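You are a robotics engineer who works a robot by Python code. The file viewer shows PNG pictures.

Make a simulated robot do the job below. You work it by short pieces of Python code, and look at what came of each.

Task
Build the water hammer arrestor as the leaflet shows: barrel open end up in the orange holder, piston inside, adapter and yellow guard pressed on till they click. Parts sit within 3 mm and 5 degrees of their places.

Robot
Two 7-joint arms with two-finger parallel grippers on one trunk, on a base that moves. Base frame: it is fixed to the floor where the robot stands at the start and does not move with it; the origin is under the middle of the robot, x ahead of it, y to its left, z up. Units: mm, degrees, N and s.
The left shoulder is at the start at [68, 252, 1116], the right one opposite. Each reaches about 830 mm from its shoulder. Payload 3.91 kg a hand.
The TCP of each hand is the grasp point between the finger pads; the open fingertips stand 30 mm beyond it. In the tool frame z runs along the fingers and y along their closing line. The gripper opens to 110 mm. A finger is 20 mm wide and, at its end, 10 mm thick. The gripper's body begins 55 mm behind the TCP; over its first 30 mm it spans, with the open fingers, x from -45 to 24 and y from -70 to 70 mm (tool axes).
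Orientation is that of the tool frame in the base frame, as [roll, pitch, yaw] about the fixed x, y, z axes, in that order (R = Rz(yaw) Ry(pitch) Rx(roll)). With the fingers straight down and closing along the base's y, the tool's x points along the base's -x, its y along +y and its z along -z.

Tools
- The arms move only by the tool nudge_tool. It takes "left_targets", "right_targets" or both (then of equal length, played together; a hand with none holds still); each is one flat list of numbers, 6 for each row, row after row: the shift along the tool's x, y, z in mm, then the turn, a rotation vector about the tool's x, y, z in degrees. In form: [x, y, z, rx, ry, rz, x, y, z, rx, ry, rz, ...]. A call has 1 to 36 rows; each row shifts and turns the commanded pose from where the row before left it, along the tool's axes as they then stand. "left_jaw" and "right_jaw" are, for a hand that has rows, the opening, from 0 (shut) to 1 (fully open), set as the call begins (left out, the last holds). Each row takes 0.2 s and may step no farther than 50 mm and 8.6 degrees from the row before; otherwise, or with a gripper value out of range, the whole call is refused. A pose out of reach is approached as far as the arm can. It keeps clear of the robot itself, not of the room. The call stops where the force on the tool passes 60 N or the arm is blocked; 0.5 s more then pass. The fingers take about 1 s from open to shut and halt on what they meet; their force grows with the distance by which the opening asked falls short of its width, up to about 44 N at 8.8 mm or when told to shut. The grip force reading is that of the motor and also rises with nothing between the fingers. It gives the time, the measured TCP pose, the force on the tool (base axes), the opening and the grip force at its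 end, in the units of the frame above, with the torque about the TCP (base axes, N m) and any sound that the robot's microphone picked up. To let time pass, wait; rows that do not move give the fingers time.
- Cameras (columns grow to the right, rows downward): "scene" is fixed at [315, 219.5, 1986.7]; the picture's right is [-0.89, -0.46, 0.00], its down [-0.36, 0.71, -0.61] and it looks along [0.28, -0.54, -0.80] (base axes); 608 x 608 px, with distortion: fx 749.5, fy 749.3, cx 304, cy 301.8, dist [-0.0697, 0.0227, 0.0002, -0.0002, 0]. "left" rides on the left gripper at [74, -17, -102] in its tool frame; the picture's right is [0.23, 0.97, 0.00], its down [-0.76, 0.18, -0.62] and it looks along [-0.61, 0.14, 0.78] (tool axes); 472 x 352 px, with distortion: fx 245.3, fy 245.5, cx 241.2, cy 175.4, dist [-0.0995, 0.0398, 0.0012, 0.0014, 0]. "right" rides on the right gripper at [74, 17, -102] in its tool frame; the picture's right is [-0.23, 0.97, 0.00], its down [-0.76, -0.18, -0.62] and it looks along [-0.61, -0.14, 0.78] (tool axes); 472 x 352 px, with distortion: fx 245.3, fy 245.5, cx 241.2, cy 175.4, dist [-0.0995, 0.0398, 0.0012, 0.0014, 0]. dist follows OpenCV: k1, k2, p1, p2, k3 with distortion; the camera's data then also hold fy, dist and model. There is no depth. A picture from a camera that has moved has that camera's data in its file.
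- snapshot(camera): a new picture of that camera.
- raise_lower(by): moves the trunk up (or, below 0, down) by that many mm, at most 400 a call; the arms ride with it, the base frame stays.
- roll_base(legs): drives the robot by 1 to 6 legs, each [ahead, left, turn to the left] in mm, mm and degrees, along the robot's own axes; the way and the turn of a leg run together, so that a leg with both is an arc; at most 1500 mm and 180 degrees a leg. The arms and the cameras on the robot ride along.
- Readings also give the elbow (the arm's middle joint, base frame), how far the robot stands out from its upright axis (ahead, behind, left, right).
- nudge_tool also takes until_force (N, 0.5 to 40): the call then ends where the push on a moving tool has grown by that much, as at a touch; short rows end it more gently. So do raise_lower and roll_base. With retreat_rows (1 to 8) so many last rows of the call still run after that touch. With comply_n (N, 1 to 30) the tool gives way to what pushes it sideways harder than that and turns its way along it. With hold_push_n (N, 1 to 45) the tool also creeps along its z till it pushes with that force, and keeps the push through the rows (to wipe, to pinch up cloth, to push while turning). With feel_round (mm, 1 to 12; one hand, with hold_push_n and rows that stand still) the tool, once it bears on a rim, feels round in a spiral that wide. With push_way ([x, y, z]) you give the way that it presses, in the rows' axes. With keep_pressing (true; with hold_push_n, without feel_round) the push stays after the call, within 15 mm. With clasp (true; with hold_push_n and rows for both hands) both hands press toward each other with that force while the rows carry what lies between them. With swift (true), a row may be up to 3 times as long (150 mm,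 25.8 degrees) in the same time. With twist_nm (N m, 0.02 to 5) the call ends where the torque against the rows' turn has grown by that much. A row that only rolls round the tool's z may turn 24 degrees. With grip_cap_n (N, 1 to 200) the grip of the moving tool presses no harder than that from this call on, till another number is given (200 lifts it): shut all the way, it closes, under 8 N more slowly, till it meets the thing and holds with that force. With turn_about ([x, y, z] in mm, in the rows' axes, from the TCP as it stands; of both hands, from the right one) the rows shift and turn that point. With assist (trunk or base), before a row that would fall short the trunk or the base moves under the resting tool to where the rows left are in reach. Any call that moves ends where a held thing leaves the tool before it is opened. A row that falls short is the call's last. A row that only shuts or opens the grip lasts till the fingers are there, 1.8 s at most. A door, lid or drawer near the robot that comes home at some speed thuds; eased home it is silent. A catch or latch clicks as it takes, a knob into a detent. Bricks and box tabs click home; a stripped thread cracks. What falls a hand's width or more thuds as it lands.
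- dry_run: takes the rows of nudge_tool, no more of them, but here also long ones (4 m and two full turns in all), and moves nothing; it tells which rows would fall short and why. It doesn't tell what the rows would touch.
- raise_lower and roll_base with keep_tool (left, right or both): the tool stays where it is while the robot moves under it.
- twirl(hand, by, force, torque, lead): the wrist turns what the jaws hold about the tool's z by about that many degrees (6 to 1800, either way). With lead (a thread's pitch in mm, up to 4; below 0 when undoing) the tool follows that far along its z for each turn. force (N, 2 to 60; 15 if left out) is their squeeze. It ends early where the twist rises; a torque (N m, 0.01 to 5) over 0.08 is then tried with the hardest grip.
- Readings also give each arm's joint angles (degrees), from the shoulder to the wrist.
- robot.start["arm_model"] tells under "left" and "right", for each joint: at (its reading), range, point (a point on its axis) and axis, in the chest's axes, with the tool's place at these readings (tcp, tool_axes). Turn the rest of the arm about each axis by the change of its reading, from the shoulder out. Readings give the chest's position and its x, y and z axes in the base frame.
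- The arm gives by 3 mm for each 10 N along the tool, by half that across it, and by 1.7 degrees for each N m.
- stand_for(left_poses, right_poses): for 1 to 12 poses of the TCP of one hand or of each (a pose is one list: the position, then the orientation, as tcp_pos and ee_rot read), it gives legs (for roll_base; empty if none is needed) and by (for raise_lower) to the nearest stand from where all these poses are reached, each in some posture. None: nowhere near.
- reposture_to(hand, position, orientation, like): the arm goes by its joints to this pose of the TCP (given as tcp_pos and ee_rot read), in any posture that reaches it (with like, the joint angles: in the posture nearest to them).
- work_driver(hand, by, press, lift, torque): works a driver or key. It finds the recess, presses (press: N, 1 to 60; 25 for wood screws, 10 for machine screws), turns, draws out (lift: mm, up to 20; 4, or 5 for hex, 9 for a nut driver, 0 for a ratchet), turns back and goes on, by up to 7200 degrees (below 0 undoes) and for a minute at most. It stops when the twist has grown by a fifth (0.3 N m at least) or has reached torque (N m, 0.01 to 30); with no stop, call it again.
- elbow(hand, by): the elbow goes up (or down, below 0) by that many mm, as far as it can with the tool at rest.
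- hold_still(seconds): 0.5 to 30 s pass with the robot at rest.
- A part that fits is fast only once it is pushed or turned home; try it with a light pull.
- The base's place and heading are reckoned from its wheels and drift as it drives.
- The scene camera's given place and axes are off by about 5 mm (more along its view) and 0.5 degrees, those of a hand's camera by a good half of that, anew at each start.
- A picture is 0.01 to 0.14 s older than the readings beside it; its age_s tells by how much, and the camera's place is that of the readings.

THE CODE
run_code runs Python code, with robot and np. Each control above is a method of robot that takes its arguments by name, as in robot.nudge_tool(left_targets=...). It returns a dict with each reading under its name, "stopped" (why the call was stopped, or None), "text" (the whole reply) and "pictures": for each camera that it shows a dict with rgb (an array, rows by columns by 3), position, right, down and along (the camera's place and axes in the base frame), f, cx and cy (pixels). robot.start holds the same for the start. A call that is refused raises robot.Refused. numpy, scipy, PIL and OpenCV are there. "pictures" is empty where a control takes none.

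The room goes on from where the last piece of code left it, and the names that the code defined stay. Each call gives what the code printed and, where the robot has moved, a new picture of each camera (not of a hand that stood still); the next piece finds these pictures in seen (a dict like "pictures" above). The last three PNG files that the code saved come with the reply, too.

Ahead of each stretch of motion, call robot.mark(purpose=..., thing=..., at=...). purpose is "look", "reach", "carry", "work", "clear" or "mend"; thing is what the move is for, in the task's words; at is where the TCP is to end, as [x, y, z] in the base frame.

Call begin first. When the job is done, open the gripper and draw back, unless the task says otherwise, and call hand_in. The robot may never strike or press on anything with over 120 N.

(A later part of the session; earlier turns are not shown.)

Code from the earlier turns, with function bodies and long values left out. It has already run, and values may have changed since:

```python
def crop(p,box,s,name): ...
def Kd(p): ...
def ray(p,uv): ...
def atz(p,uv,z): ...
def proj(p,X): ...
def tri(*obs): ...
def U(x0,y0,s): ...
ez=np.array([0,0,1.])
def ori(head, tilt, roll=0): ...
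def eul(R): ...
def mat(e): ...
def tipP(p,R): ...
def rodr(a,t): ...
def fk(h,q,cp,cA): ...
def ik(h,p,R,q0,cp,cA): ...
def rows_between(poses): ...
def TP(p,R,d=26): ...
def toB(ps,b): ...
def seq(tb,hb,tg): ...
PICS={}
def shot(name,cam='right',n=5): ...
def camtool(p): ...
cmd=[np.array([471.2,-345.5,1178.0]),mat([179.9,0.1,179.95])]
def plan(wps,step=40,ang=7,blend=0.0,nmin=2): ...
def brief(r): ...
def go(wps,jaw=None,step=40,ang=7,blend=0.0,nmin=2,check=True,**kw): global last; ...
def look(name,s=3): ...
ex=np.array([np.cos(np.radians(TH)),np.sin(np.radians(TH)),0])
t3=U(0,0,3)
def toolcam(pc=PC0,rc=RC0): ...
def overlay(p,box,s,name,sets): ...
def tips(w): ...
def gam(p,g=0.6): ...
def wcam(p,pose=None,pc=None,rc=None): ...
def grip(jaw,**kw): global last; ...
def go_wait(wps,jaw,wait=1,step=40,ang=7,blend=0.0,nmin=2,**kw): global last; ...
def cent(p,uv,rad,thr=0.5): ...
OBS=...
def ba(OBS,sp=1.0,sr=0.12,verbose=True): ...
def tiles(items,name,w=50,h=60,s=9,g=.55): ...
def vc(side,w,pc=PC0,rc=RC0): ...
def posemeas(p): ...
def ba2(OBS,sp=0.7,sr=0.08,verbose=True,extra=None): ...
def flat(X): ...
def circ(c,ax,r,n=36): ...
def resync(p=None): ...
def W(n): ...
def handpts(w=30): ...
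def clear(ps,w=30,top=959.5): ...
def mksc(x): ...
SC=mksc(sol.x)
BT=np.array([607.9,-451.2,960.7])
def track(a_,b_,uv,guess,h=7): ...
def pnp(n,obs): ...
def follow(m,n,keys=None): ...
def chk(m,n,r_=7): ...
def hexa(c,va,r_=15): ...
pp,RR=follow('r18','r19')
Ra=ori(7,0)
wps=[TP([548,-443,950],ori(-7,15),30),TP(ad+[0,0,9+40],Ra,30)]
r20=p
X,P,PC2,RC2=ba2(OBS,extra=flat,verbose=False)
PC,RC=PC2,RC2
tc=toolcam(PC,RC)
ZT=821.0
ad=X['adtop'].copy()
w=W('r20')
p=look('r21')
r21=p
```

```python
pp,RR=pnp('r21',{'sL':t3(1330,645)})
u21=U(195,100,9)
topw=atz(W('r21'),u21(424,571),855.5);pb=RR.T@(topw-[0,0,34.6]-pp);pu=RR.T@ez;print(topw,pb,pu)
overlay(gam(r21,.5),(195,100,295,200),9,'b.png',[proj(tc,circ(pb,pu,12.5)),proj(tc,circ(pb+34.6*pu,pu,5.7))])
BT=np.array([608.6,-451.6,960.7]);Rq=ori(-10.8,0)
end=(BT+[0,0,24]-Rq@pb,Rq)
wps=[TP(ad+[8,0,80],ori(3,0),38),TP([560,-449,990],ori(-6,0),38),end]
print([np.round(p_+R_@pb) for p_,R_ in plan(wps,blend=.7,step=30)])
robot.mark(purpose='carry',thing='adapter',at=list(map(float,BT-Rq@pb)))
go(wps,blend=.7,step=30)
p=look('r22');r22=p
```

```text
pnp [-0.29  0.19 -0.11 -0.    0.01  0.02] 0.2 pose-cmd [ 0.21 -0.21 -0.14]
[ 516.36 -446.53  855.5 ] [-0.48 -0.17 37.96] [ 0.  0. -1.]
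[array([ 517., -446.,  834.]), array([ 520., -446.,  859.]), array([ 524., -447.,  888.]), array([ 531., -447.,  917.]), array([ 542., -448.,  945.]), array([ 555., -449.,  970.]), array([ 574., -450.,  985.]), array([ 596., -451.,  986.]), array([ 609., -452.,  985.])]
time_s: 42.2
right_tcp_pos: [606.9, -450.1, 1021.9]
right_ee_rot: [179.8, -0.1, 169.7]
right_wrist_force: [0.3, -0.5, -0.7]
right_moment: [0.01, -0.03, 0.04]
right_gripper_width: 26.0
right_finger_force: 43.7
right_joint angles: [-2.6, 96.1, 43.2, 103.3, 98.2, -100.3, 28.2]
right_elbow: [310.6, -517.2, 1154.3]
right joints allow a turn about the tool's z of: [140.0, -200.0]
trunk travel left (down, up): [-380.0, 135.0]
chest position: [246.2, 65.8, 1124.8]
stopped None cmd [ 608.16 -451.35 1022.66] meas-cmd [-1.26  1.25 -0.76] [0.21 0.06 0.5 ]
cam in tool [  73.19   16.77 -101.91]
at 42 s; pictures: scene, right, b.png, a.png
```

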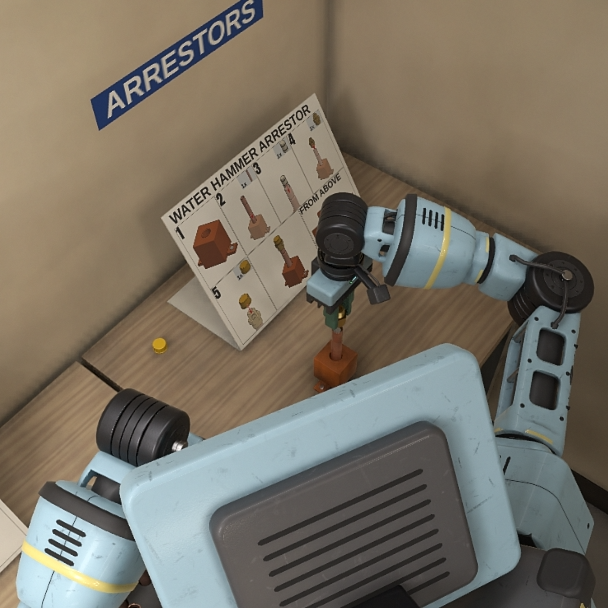

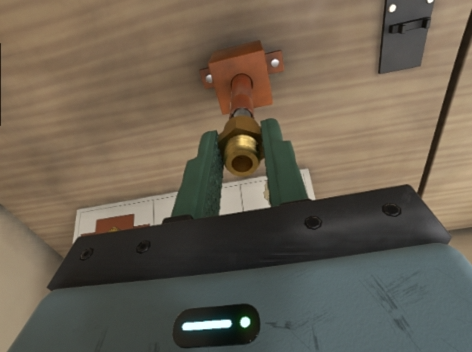

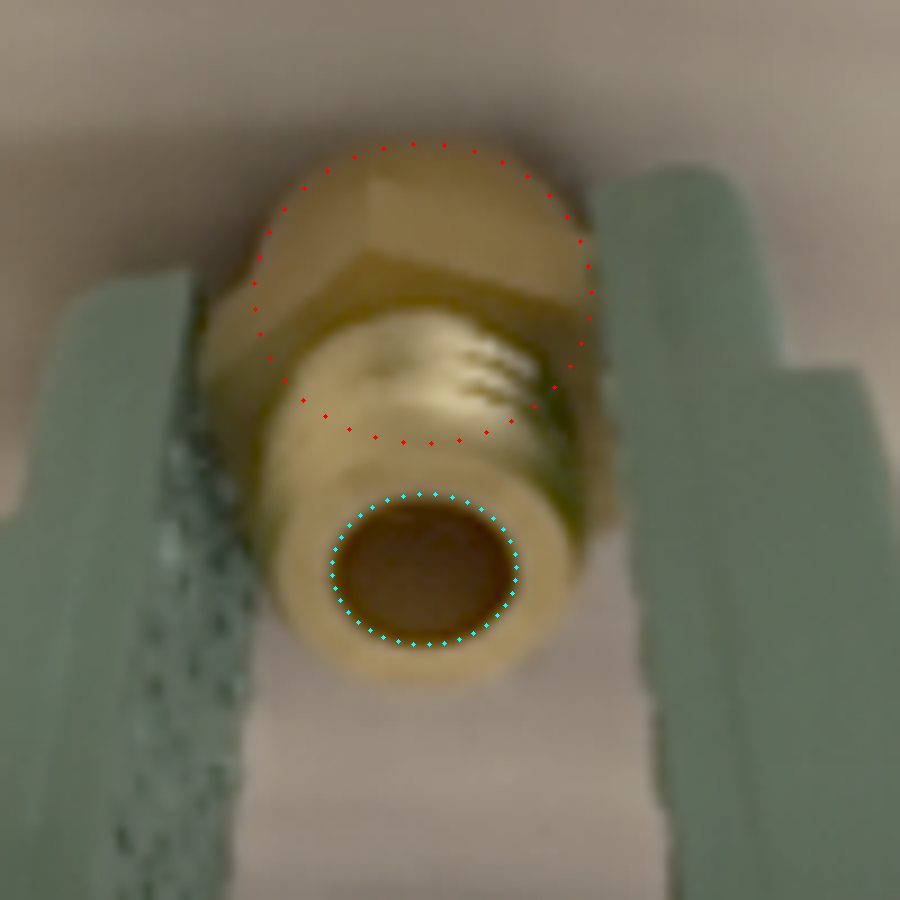

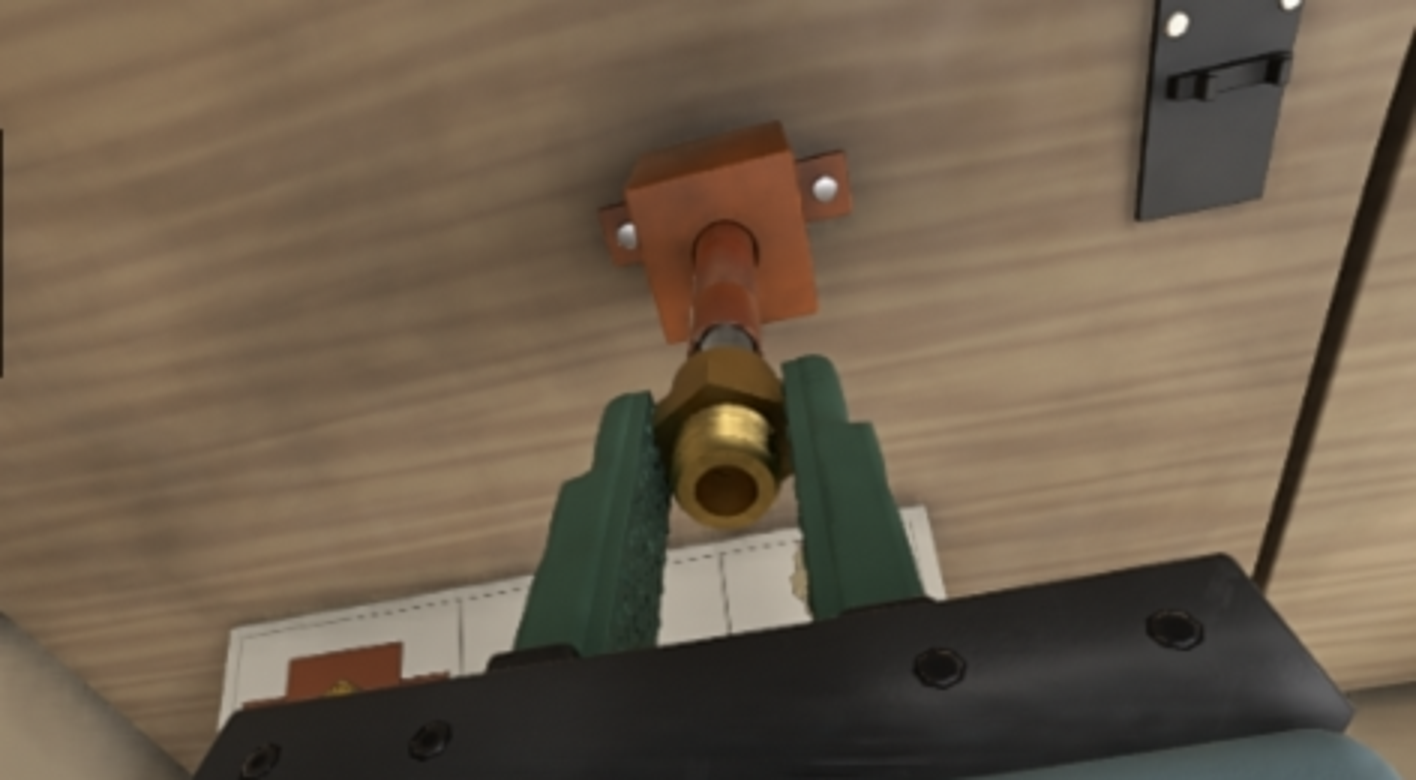

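```python
o22=dict(hNLb=t3(779,120),hNL=t3(791,150),hNR=t3(625,191),hFR=t3(669,344),hFL=t3(819,312),hs=t3(825,188),sL=t3(1178,24),pL=t3(1138,221),pR=t3(1263,197),leafL=t3(922,506),leafR=t3(229,630))
for k,uv in o22.items(): OBS[k]['r22']=uv
pp,RR=pnp('r22',o22);b_=pp+RR@pb;print(b_,b_-BT,RR@pu)
hit=b_.copy();hit[2]=BT[2]
overlay(gam(r22,.7),(215,65,270,130),16,'a.png',[proj(W('r22'),circ(BT,ez,9)),proj(W('r22'),circ(hit,ez,9)),proj(W('r22'),circ([608.5,-451.2,879],ez,11))])
crop(gam(r22,.7),(215,65,270,130),16,'b.png')
s4_=shot('s4','scene');overlay(gam(s4_,.7),(318,300,358,350),20,'c.png',[proj(SC,circ(BT,ez,9)),proj(SC,circ(b_,ez,12.5))])
```

```text
pnp [ 0.35 -0.48 -0.63  0.   -0.01  0.08] 11.9 pose-cmd [-0.58  0.44 -1.61]
[ 607.99 -450.98  983.09] [-0.61  0.62 22.39] [ 0. -0.  1.]
at 42 s; pictures: a.png, b.png, c.png
```

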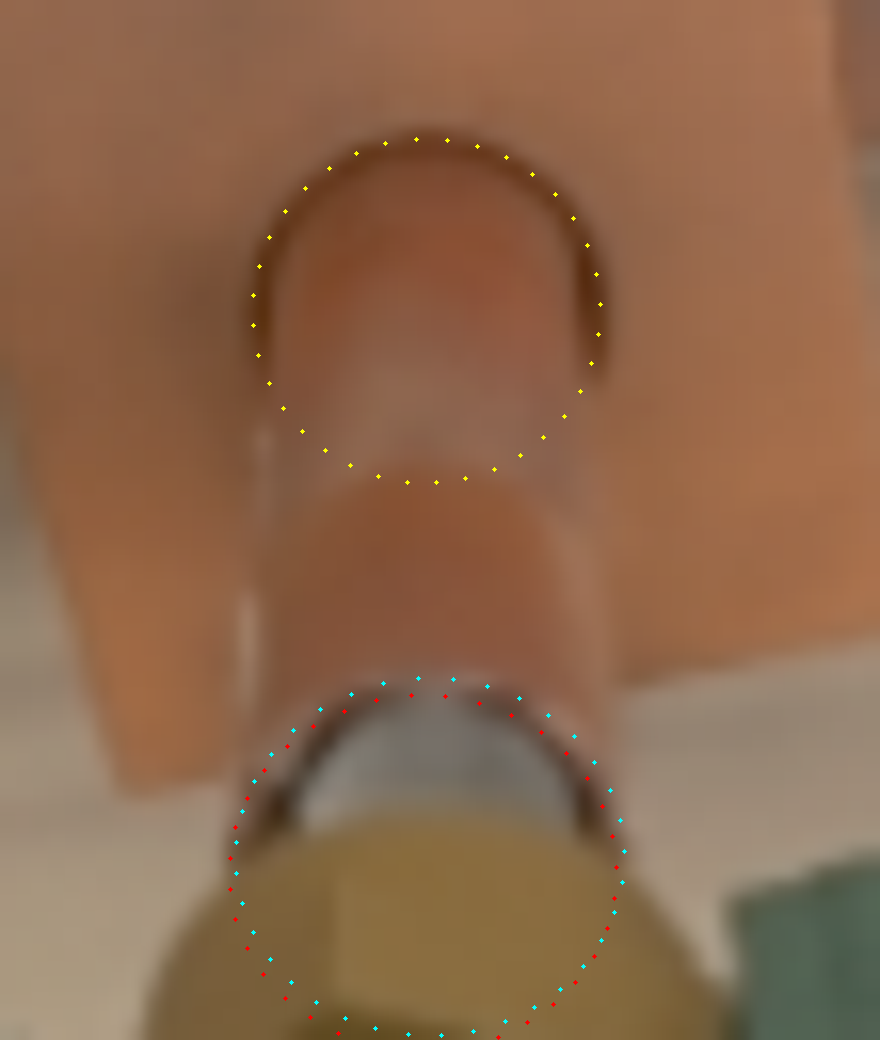

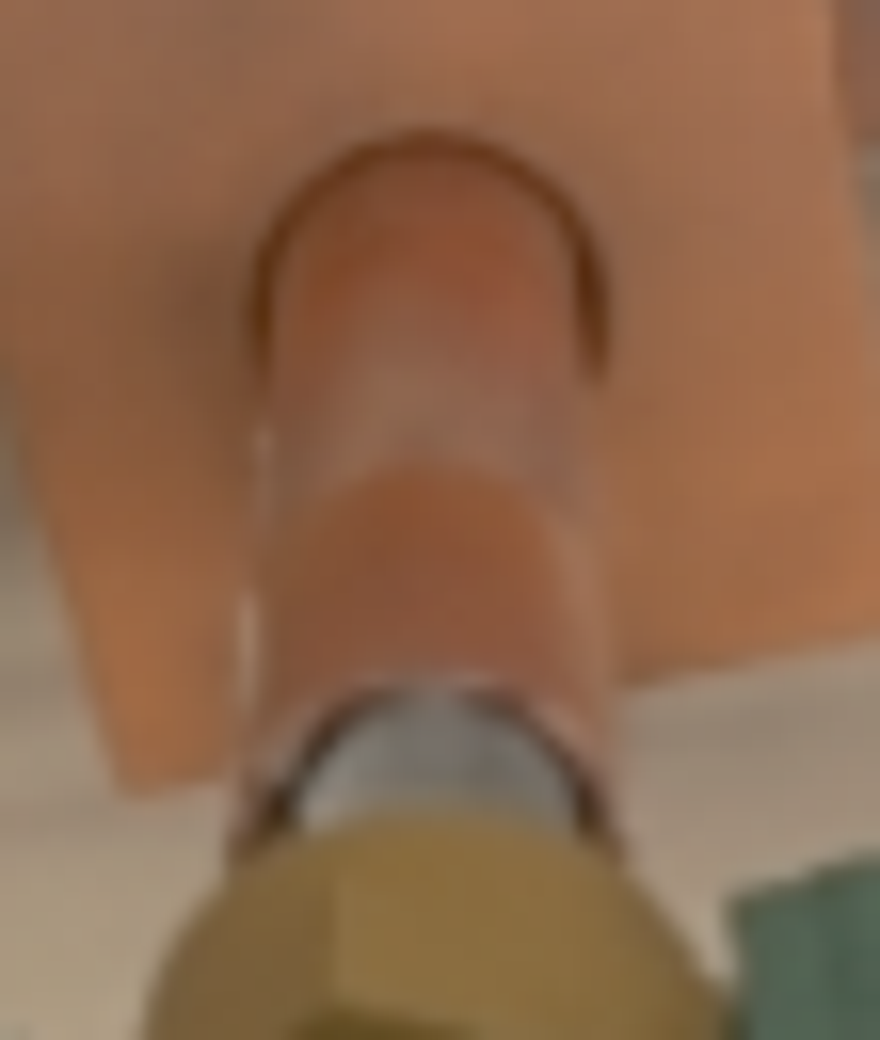

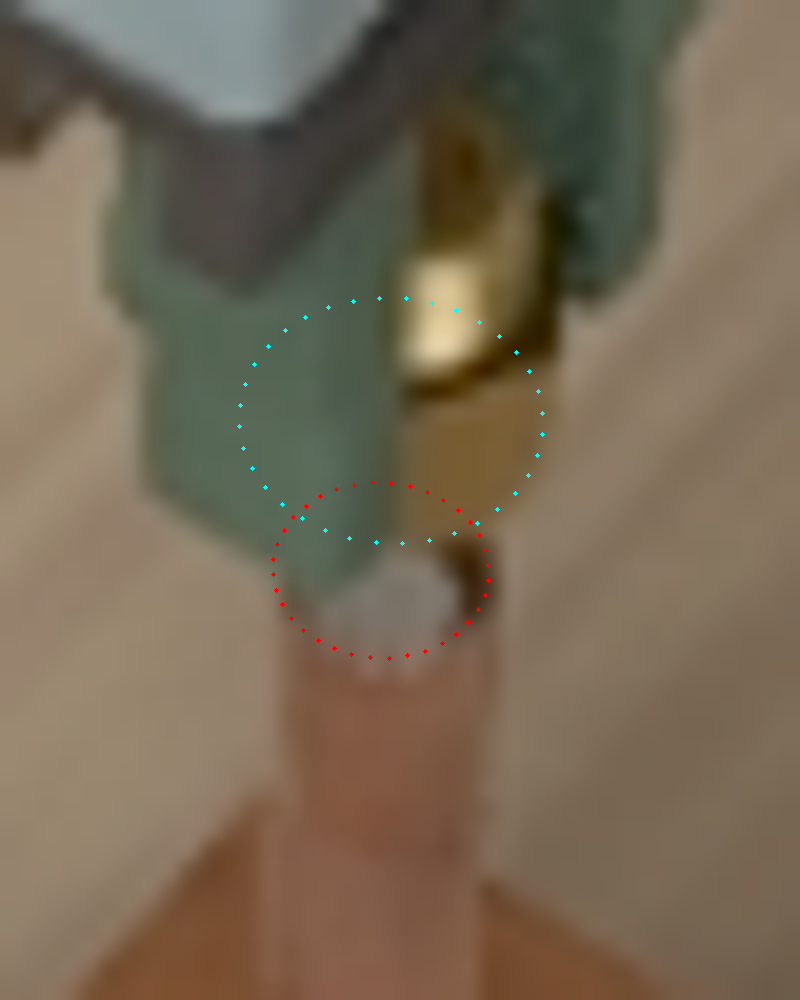

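```python
BT=np.array([607.9,-451.15,960.7])
go([(cmd[0]+[0,-.1,-21],cmd[1])],step=10)
chk('r22','r23',12.5)
```

```text
time_s: 43.4
right_tcp_pos: [607.8, -451.8, 1001.3]
right_ee_rot: [180.0, -0.1, 169.3]
right_wrist_force: [0.3, -0.1, -0.2]
right_moment: [0.0, -0.02, -0.01]
right_gripper_width: 26.0
right_finger_force: 44.3
right_joint angles: [-3.8, 95.2, 41.7, 104.3, 96.8, -97.8, 28.7]
right_elbow: [308.1, -517.6, 1144.7]
right joints allow a turn about the tool's z of: [140.0, -200.0]
trunk travel left (down, up): [-380.0, 135.0]
chest position: [246.2, 65.8, 1124.8]
stopped None cmd [ 608.16 -451.45 1001.66] meas-cmd [-0.36 -0.35 -0.36] [0.02 0.1  0.1 ]
cam in tool [  74.04   16.57 -101.47]
['sL', 'pL', 'pR', 'hs', 'hNL', 'hFL', 'hNR', 'hNLb', 'leafL', 'leafR']
pnp [ 0.25  1.08 -0.25  0.07  0.03  0.11] 17.2 pose-cmd [-0.18  0.41 -1.03]
part bottom [ 608.37 -451.16  962.67] rim [ 607.9  -451.15  960.7 ] diff [ 0.47 -0.01  1.97]
at 43 s; pictures: scene, right, a.png
```

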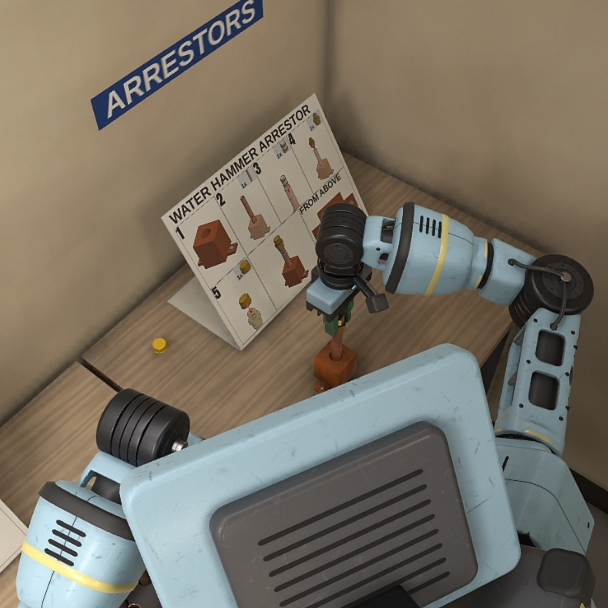

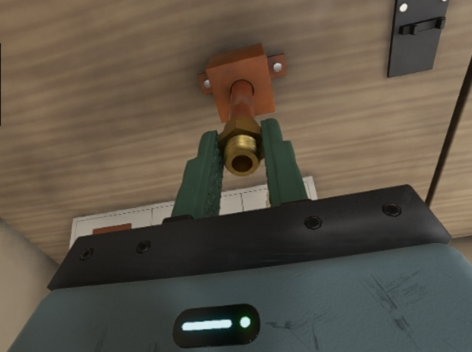

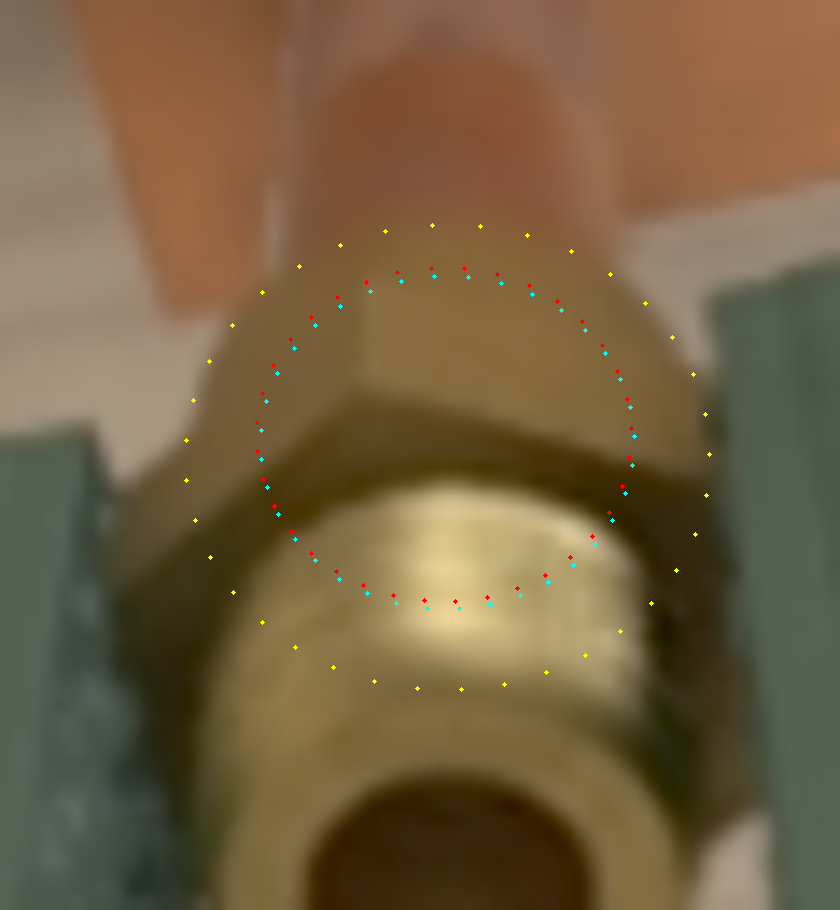

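```python
robot.mark(purpose='work',thing='adapter',at=list(map(float,cmd[0]+[0,0,-14])))
go([(cmd[0]+[-.3,0,-1.5],cmd[1]),(cmd[0]+[-.3,0,-22],cmd[1])],step=2,until_force=14)
chk('r23','r24',12.5)
```

```text
time_s: 46.0
right_tcp_pos: [608.9, -451.6, 993.4]
right_ee_rot: [179.7, 0.4, 169.2]
right_wrist_force: [0.2, 0.6, 0.7]
right_moment: [0.07, -0.02, 0.01]
right_gripper_width: 26.0
right_finger_force: 43.7
right_joint angles: [-4.0, 94.7, 40.9, 104.6, 95.9, -96.5, 28.6]
right_elbow: [306.1, -517.5, 1142.6]
right joints allow a turn about the tool's z of: [140.0, -200.0]
trunk travel left (down, up): [-380.0, 134.0]
chest position: [246.0, 66.1, 1124.8]
stopped in row 10 (right hand): the force on the tool changed by as much as was asked; the commanded pose now lies on the row's line, as far along as the tool got
stopped stopped in row 10 (right hand): the force on the tool changed by as much as was asked; the commanded pose now lies on the row's line, as far along as the tool got cmd [ 607.86 -451.45  979.66] meas-cmd [ 1.04 -0.15 13.74] [ 0.22 -0.45  0.  ]
cam in tool [  74.79   17.39 -101.73]
['pL', 'pR', 'hs', 'hNL', 'hFL', 'hNR', 'hNLb', 'leafL', 'leafR']
pnp [ 0.67 -0.25 -0.69 -0.01  0.07  0.15] 22.6 pose-cmd [ 1.37 -0.32 12.8 ]
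part bottom [ 609.94 -451.91  954.5 ] rim [ 607.9  -451.15  960.7 ] diff [ 2.04 -0.76 -6.2 ]
at 46 s; pictures: scene, right, a.png
```

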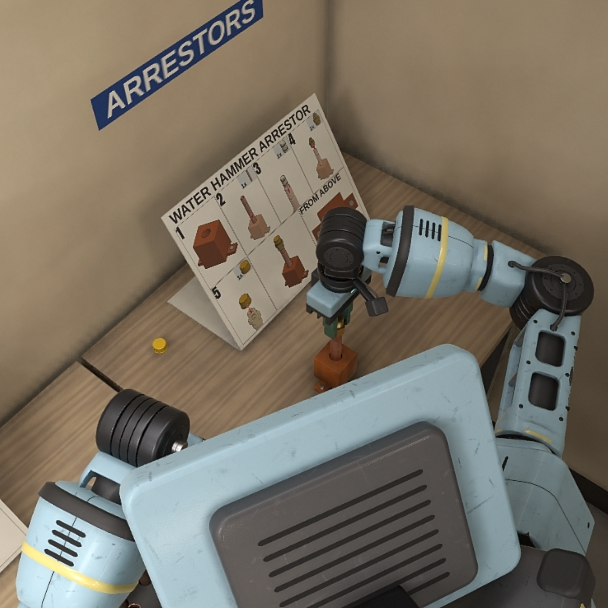

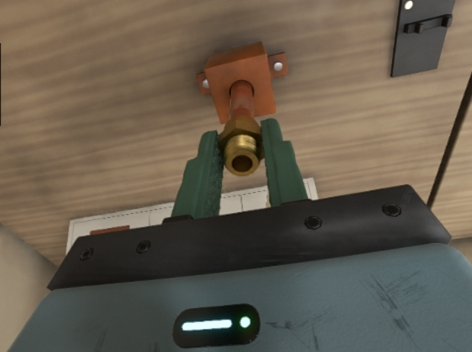

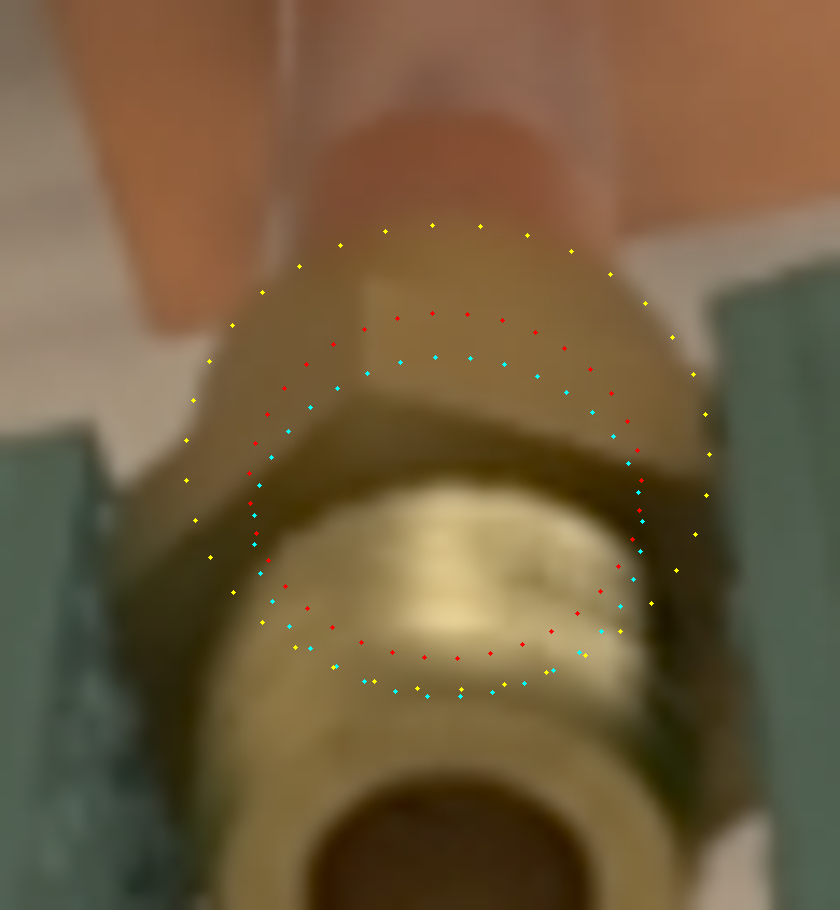

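```python
cmd[0][2]=992.6
go([(cmd[0]+[-1,.3,-16],cmd[1])],step=1.6,until_force=36)
chk('r24','r25',12.5)
```

```text
time_s: 48.6
right_tcp_pos: [605.3, -448.8, 988.1]
right_ee_rot: [-179.6, 0.5, 169.3]
right_wrist_force: [-0.8, -0.2, 23.2]
right_moment: [-0.02, 0.1, 0.02]
right_gripper_width: 26.0
right_finger_force: 44.0
right_joint angles: [-4.3, 94.5, 40.4, 105.4, 95.1, -95.9, 29.0]
right_elbow: [309.1, -515.8, 1140.4]
right joints allow a turn about the tool's z of: [140.0, -200.0]
trunk travel left (down, up): [-380.0, 134.0]
chest position: [244.4, 66.4, 1124.9]
heard: snap
stopped None cmd [ 606.86 -451.15  976.6 ] meas-cmd [-1.56  2.35 11.5 ] [-0.49 -0.42  0.1 ]
cam in tool [  73.4    17.1  -102.97]
['pL', 'pR', 'hs', 'hNL', 'hNLb', 'leafL', 'leafR']
pnp [ 1.93 -0.1  -1.01 -0.06  0.02  0.11] 9.3 pose-cmd [ 0.67  2.1  10.84]
part bottom [ 608.26 -449.66  949.48] rim [ 607.9  -451.15  960.7 ] diff [  0.36   1.49 -11.22]
at 49 s; pictures: scene, right, a.png
```

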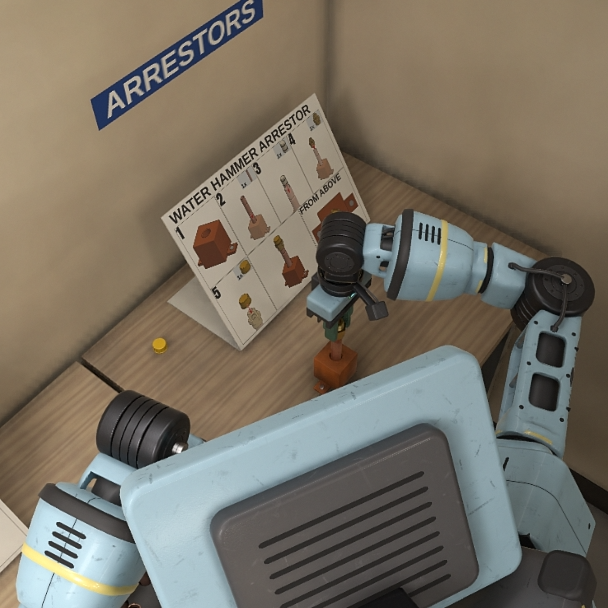

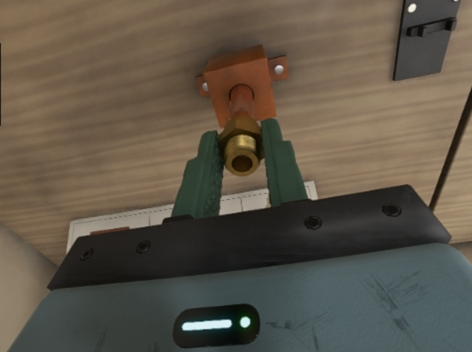

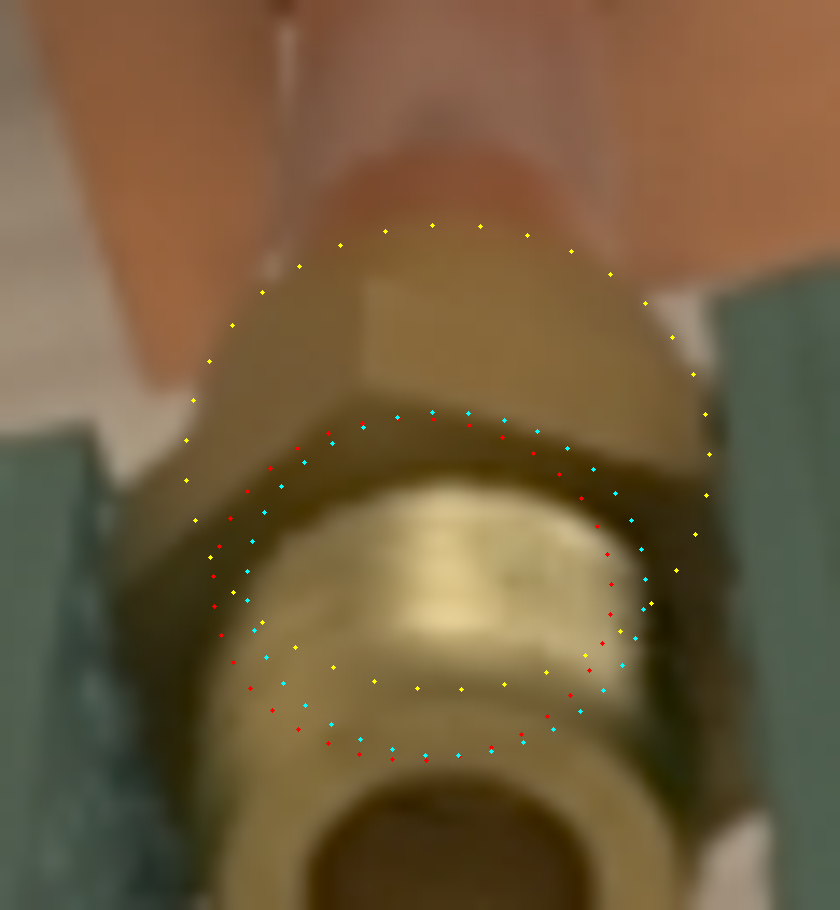

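```python
go([(np.array([607.9,-451.5,992.0]),cmd[1])],step=6)
chk('r25','r26',12.5)
tiles([(PICS['r24'],215,70),(PICS['r25'],215,70),(PICS['r26'],215,70)],'a.png',w=52,h=70,s=9,g=.7)
```

```text
time_s: 49.8
right_tcp_pos: [606.5, -449.3, 991.8]
right_ee_rot: [179.9, 0.2, 169.2]
right_wrist_force: [0.2, 0.0, -1.8]
right_moment: [0.04, -0.08, -0.01]
right_gripper_width: 26.0
right_finger_force: 43.5
right_joint angles: [-3.7, 94.7, 40.3, 105.0, 95.9, -96.6, 28.9]
right_elbow: [308.5, -516.8, 1146.7]
right joints allow a turn about the tool's z of: [140.0, -200.0]
trunk travel left (down, up): [-380.0, 134.0]
chest position: [245.3, 64.9, 1125.3]
stopped None cmd [ 607.9 -451.5  992. ] meas-cmd [-1.4  2.2 -0.2] [ 0.06 -0.22  0.  ]
cam in tool [  73.25   15.66 -102.13]
['pL', 'pR', 'hs', 'hNL', 'hNLb', 'leafL', 'leafR']
pnp [ 1.11 -0.05 -1.52 -0.1   0.01  0.09] 10.1 pose-cmd [-0.14  1.25 -1.85]
part bottom [ 608.29 -450.54  952.19] rim [ 607.9  -451.15  960.7 ] diff [ 0.39  0.61 -8.51]
at 50 s; pictures: scene, a.png
```

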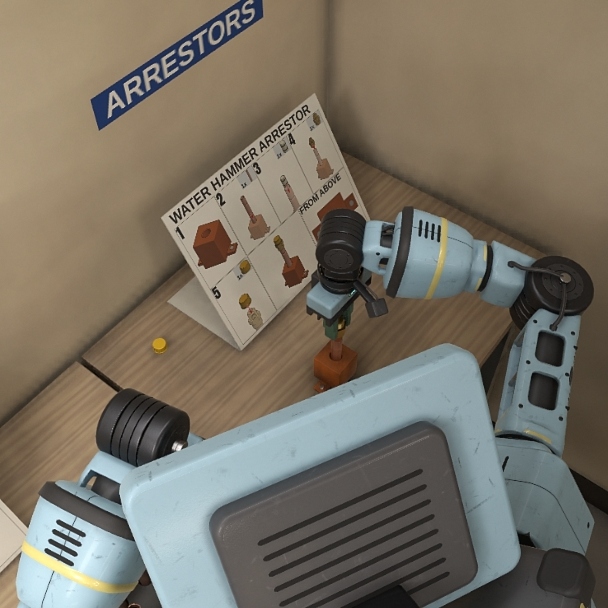

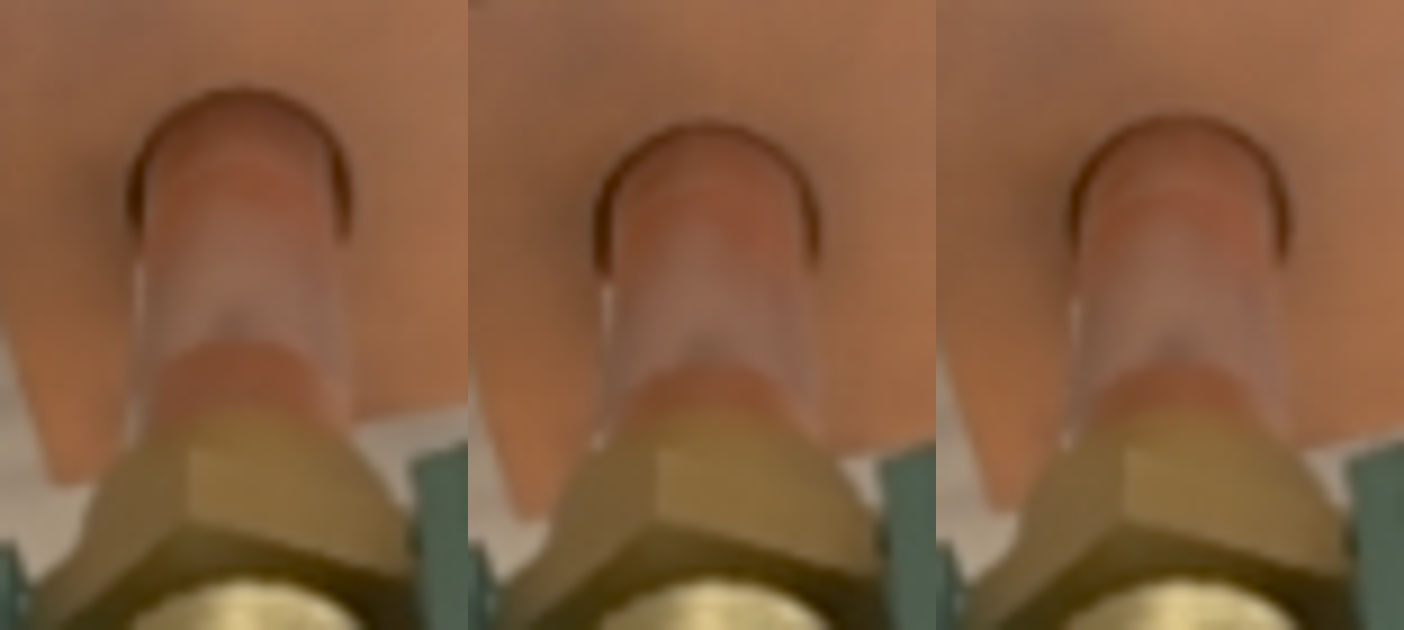

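```python
go([(cmd[0]+[0,-.3,-3.6],cmd[1])],step=3)
gua=X['gtop'].copy();gua[2]=ZT;print(X['gtop'])
for hd,t in((-20,8),(-20,14),(-20,20)):
    Rg=ori(hd,t)
    wps=[(cmd[0]+ex*22+[0,0,36],cmd[1]),TP([760,-372,975],ori(-15,t+2),30),TP(gua+[0,0,45],Rg,36),TP(gua+[0,0,4.5],Rg,30)]
    print(t,robot.dry_run(right_targets=rows_between([tuple(cmd)]+wps+[wps[2],wps[1],TP(BT+[0,0,50],ori(-10.8,t),30),TP(BT+[0,0,0],ori(-10.8,t),30)]))['text'])
    clear(wps,w=46,top=985)
```

```text
time_s: 50.4
right_tcp_pos: [607.0, -451.0, 988.1]
right_ee_rot: [-180.0, 0.1, 169.2]
right_wrist_force: [-0.3, 0.1, -0.5]
right_moment: [0.0, -0.03, -0.01]
right_gripper_width: 26.0
right_finger_force: 44.3
right_joint angles: [-4.0, 94.7, 40.1, 105.0, 95.7, -96.2, 28.9]
right_elbow: [309.6, -517.4, 1142.4]
right joints allow a turn about the tool's z of: [140.0, -200.0]
trunk travel left (down, up): [-380.0, 134.0]
chest position: [245.3, 64.8, 1125.3]
stopped None cmd [ 607.9 -451.8  988.4] meas-cmd [-0.9  0.8 -0.3] [-0.02 -0.1  -0.  ]
[ 924.71 -353.64  833.63]
8 right hand would fall short: row 3, 4, 5 (row 3: joint 2 at its end (1 is at the shoulder); short by 34.0 mm and 1.0 degrees; another posture of the arm reaches the last pose; with assist the robot looks for a place from which the rows are in reach)
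[ 630. -456. 1024.] barrel 27 leaflet 204 table 173
[ 755. -371. 1005.] barrel 114 leaflet 101 table 152
[ 920. -352.  902.] barrel 230 leaflet 12 table 50
[ 921. -352.  855.] barrel 226 leaflet 12 table 3
14 right hand would fall short: row 3, 4, 5 (row 3: joint 2 at its end (1 is at the shoulder); short by 9.0 mm and 0.0 degrees; another posture of the arm reaches the last pose; with assist the robot looks for a place from which the rows are in reach)
[ 630. -456. 1024.] barrel 27 leaflet 204 table 173
[ 752. -370. 1004.] barrel 106 leaflet 101 table 151
[ 917. -351.  901.] barrel 219 leaflet 14 table 48
[ 918. -351.  855.] barrel 218 leaflet 13 table 2
20 every row is in reach
[ 630. -456. 1024.] barrel 27 leaflet 204 table 173
[ 749. -369. 1003.] barrel 97 leaflet 102 table 150
[ 913. -349.  900.] barrel 210 leaflet 15 table 47
[ 915. -350.  854.] barrel 211 leaflet 15 table 1
at 50 s; pictures: scene
```

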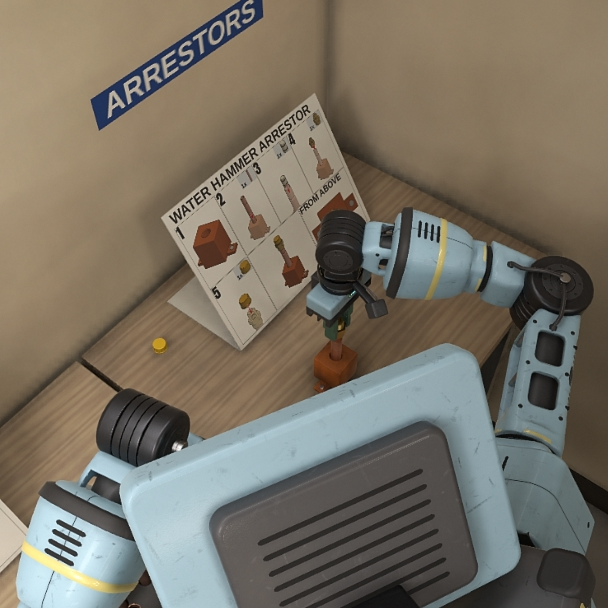

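```python
pp,RR=P['r22']
def rect(z,y=70,x0=-45,x1=24):
    v=np.array([[x0,-y,z],[x0,y,z],[x1,y,z],[x1,-y,z],[x0,-y,z]],float);return np.concatenate([np.linspace(v[i],v[i+1],12) for i in range(4)])
overlay(s4_,(290,180,410,345),7,'a.png',[proj(SC,pp+rect(z)@RR.T) for z in(-55,-85,-110)])
```

```text
at 50 s; pictures: a.png
```

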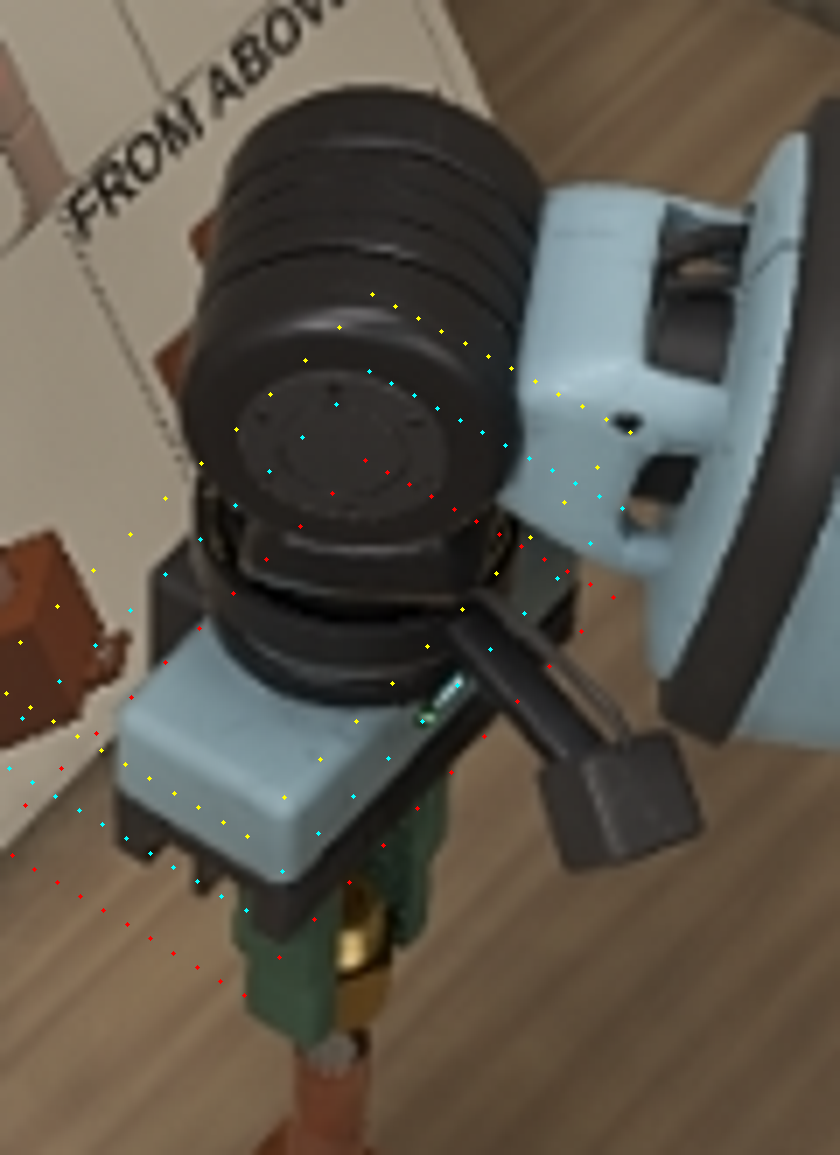

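```python
cmd[0]=cmd[0]+[-.3,.6,-.9]
Rg=ori(-17,20)
wps=[(cmd[0]+ex*22+[0,0,40],cmd[1]),TP([755,-362,980],ori(-15,18),30),TP(gua+[0,0,5],Rg,30+36)]
clear(plan(wps,blend=.6,step=36),w=44,top=985)
robot.mark(purpose='clear',thing='adapter',at=list(map(float,wps[0][0])))
grip(44)
robot.mark(purpose='reach',thing='yellow guard',at=list(map(float,TP(gua+[0,0,5],Rg,30)[0])))
go(wps,blend=.6,step=36)
p=look('r27');r27=p;s5=shot('s5','scene');crop(s5,(305,295,375,400),9,'b.png')
```

```text
[ 615. -452.  999.] barrel 23 leaflet 205 table 148
[ 630. -450. 1018.] barrel 20 leaflet 201 table 167
[ 654. -435. 1023.] barrel 27 leaflet 184 table 171
[ 680. -413. 1019.] barrel 51 leaflet 162 table 167
[ 707. -392. 1015.] barrel 79 leaflet 142 table 162
[ 733. -372. 1009.] barrel 96 leaflet 119 table 157
[ 760. -360.  997.] barrel 108 leaflet 93 table 144
[ 787. -356.  977.] barrel 124 leaflet 65 table 124
[ 814. -354.  956.] barrel 142 leaflet 42 table 103
[ 842. -352.  935.] barrel 158 leaflet 36 table 83
[ 869. -350.  914.] barrel 173 leaflet 10 table 62
[ 892. -348.  897.] barrel 188 leaflet 14 table 44
[ 903. -347.  888.] barrel 197 leaflet 17 table 35
time_s: 51.0
right_tcp_pos: [607.0, -451.0, 987.2]
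right_ee_rot: [-180.0, 0.0, 169.3]
right_wrist_force: [0.0, -0.4, 0.1]
right_mean force: [0.06, 0.14, 0.18]
right_moment: [-0.01, -0.02, -0.01]
right_gripper_width: 44.1
right_finger_force: 0.0
right_joint angles: [-4.0, 94.6, 40.0, 105.1, 95.6, -96.1, 28.9]
right_elbow: [309.6, -517.4, 1142.4]
right joints allow a turn about the tool's z of: [140.0, -200.0]
trunk travel left (down, up): [-380.0, 134.0]
chest position: [245.2, 64.8, 1125.3]
time_s: 54.1
right_tcp_pos: [903.2, -346.0, 887.8]
right_ee_rot: [179.9, 19.7, 163.5]
right_wrist_force: [0.8, 0.9, -0.8]
right_moment: [-0.04, -0.03, 0.01]
right_gripper_width: 44.1
right_finger_force: 0.1
right_joint angles: [-49.9, 145.1, 51.0, 53.9, 106.9, -53.6, 32.7]
right_elbow: [548.0, -359.0, 1157.9]
right joints allow a turn about the tool's z of: [140.0, -200.0]
trunk travel left (down, up): [-380.0, 134.0]
chest position: [245.5, 65.6, 1126.3]
stopped None cmd [ 903.13 -347.04  888.02] meas-cmd [ 0.07  1.04 -0.22] [0.18 0.26 0.53]
cam in tool [  72.94   15.62 -104.37]
at 54 s; pictures: scene, right, a.png, b.png
```

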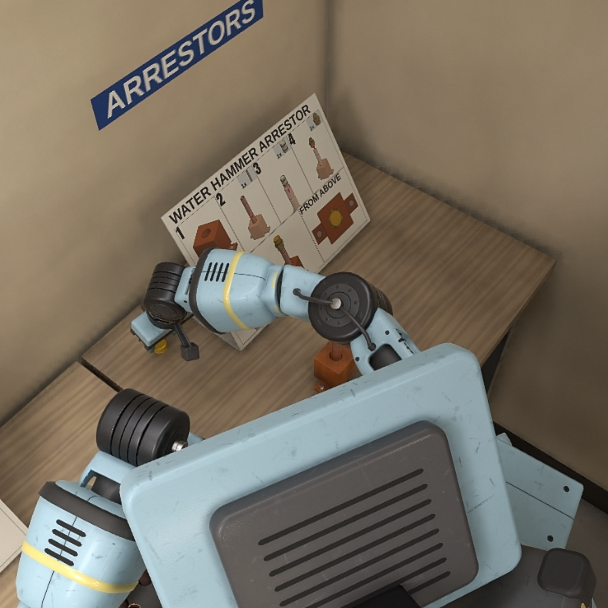

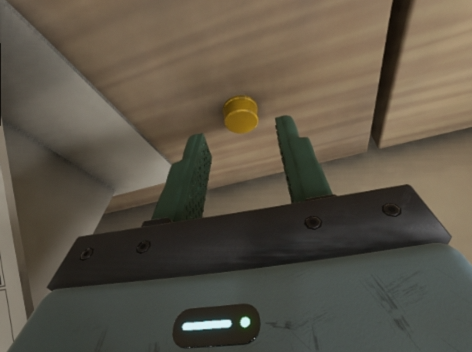

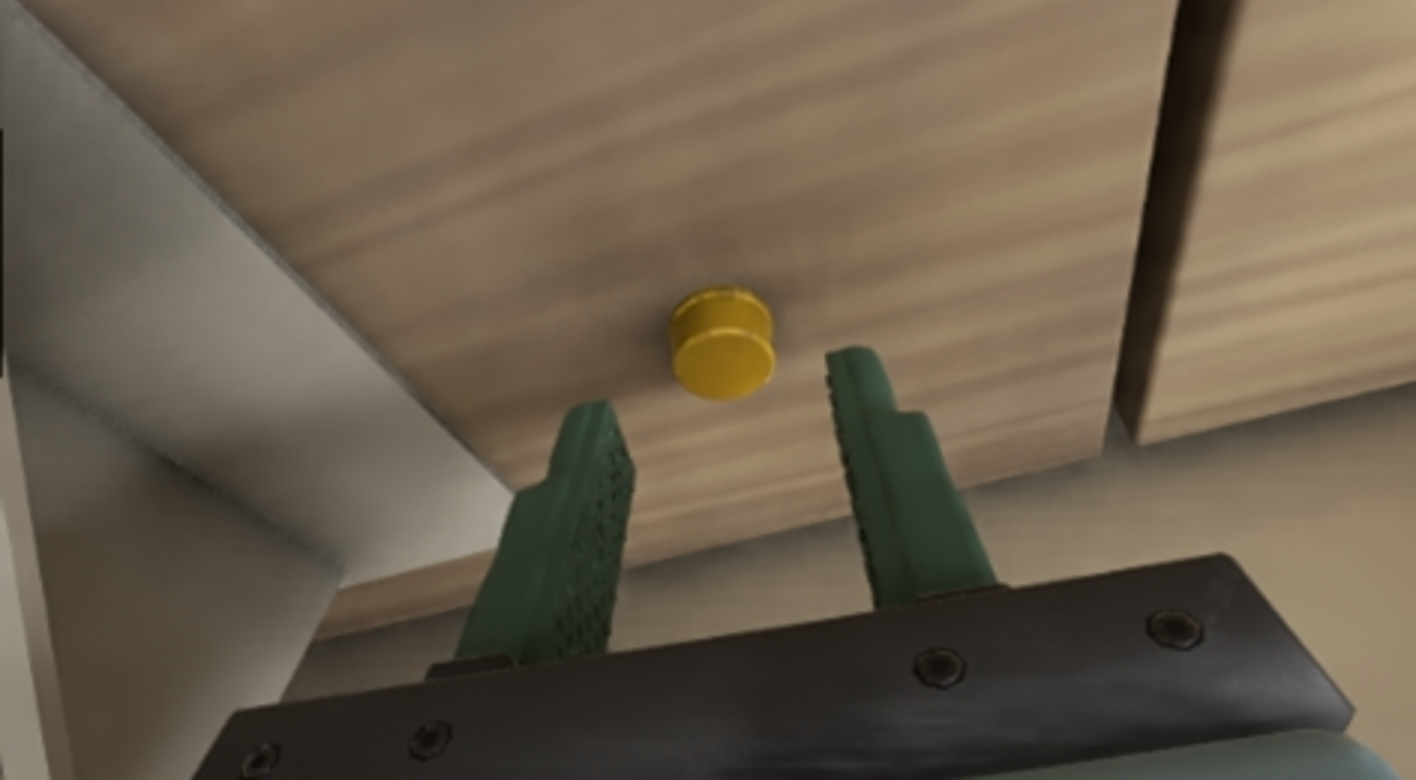

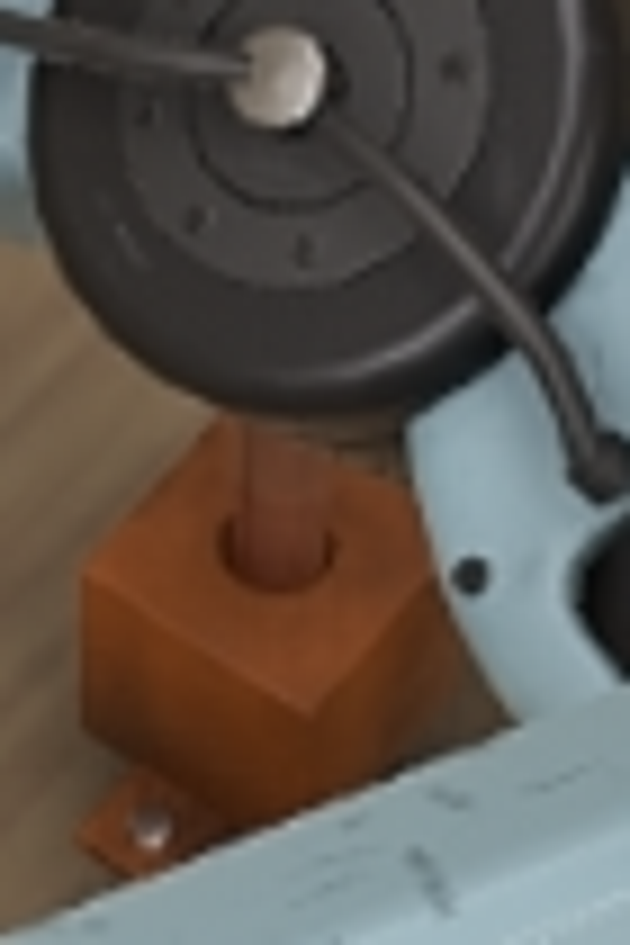

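```python
OBS['gtop']['r27']=t3(724.5,365);OBS['tcor']={'r12':t3(1273,400),'r27':t3(1101,456)};OBS['tcor2']={'r12':t3(1308,393),'r27':t3(1139,447),'r15':t3(1262,358),'r10':t3(1130,145)}
O2={k:{c:uv for c,uv in o.items() if c not in('r16','r17','r18','r19','r23','r24','r25','r26')} for k,o in OBS.items()}
X,P2,PC,RC=ba2(O2,extra=flat,verbose=False);P.update(P2);tc=toolcam(PC,RC)
print({k:X[k] for k in('gtop','tcor','tcor2','hNLb','adtop')},P['r27'][0]-cmd[0],np.mean([X[k] for k in('hNL','hFL','hNR','hFR')],0))
gt=X['gtop'];w=W('r27')
overlay(gam(r27,.7),(215,88,267,140),18,'a.png',[proj(w,circ(gt,ez,12)),proj(w,circ(gt-[0,0,13],ez,13))])
```

```text
mount [ 2.76  0.82 -5.07 -0.03  0.11  0.09  9.73  0.91] cost 60.6
{'gtop': array([ 925.02, -353.97,  833.41]), 'tcor': array([1058.74, -268.18,  812.88]), 'tcor2': array([1056.43, -256.01,  815.67]), 'hNLb': array([ 586.52, -419.07,  820.87]), 'adtop': array([ 515.77, -446.52,  855.53])} [0.1  0.6  1.36] [ 608.51 -450.94  879.14]
at 54 s; pictures: a.png
```

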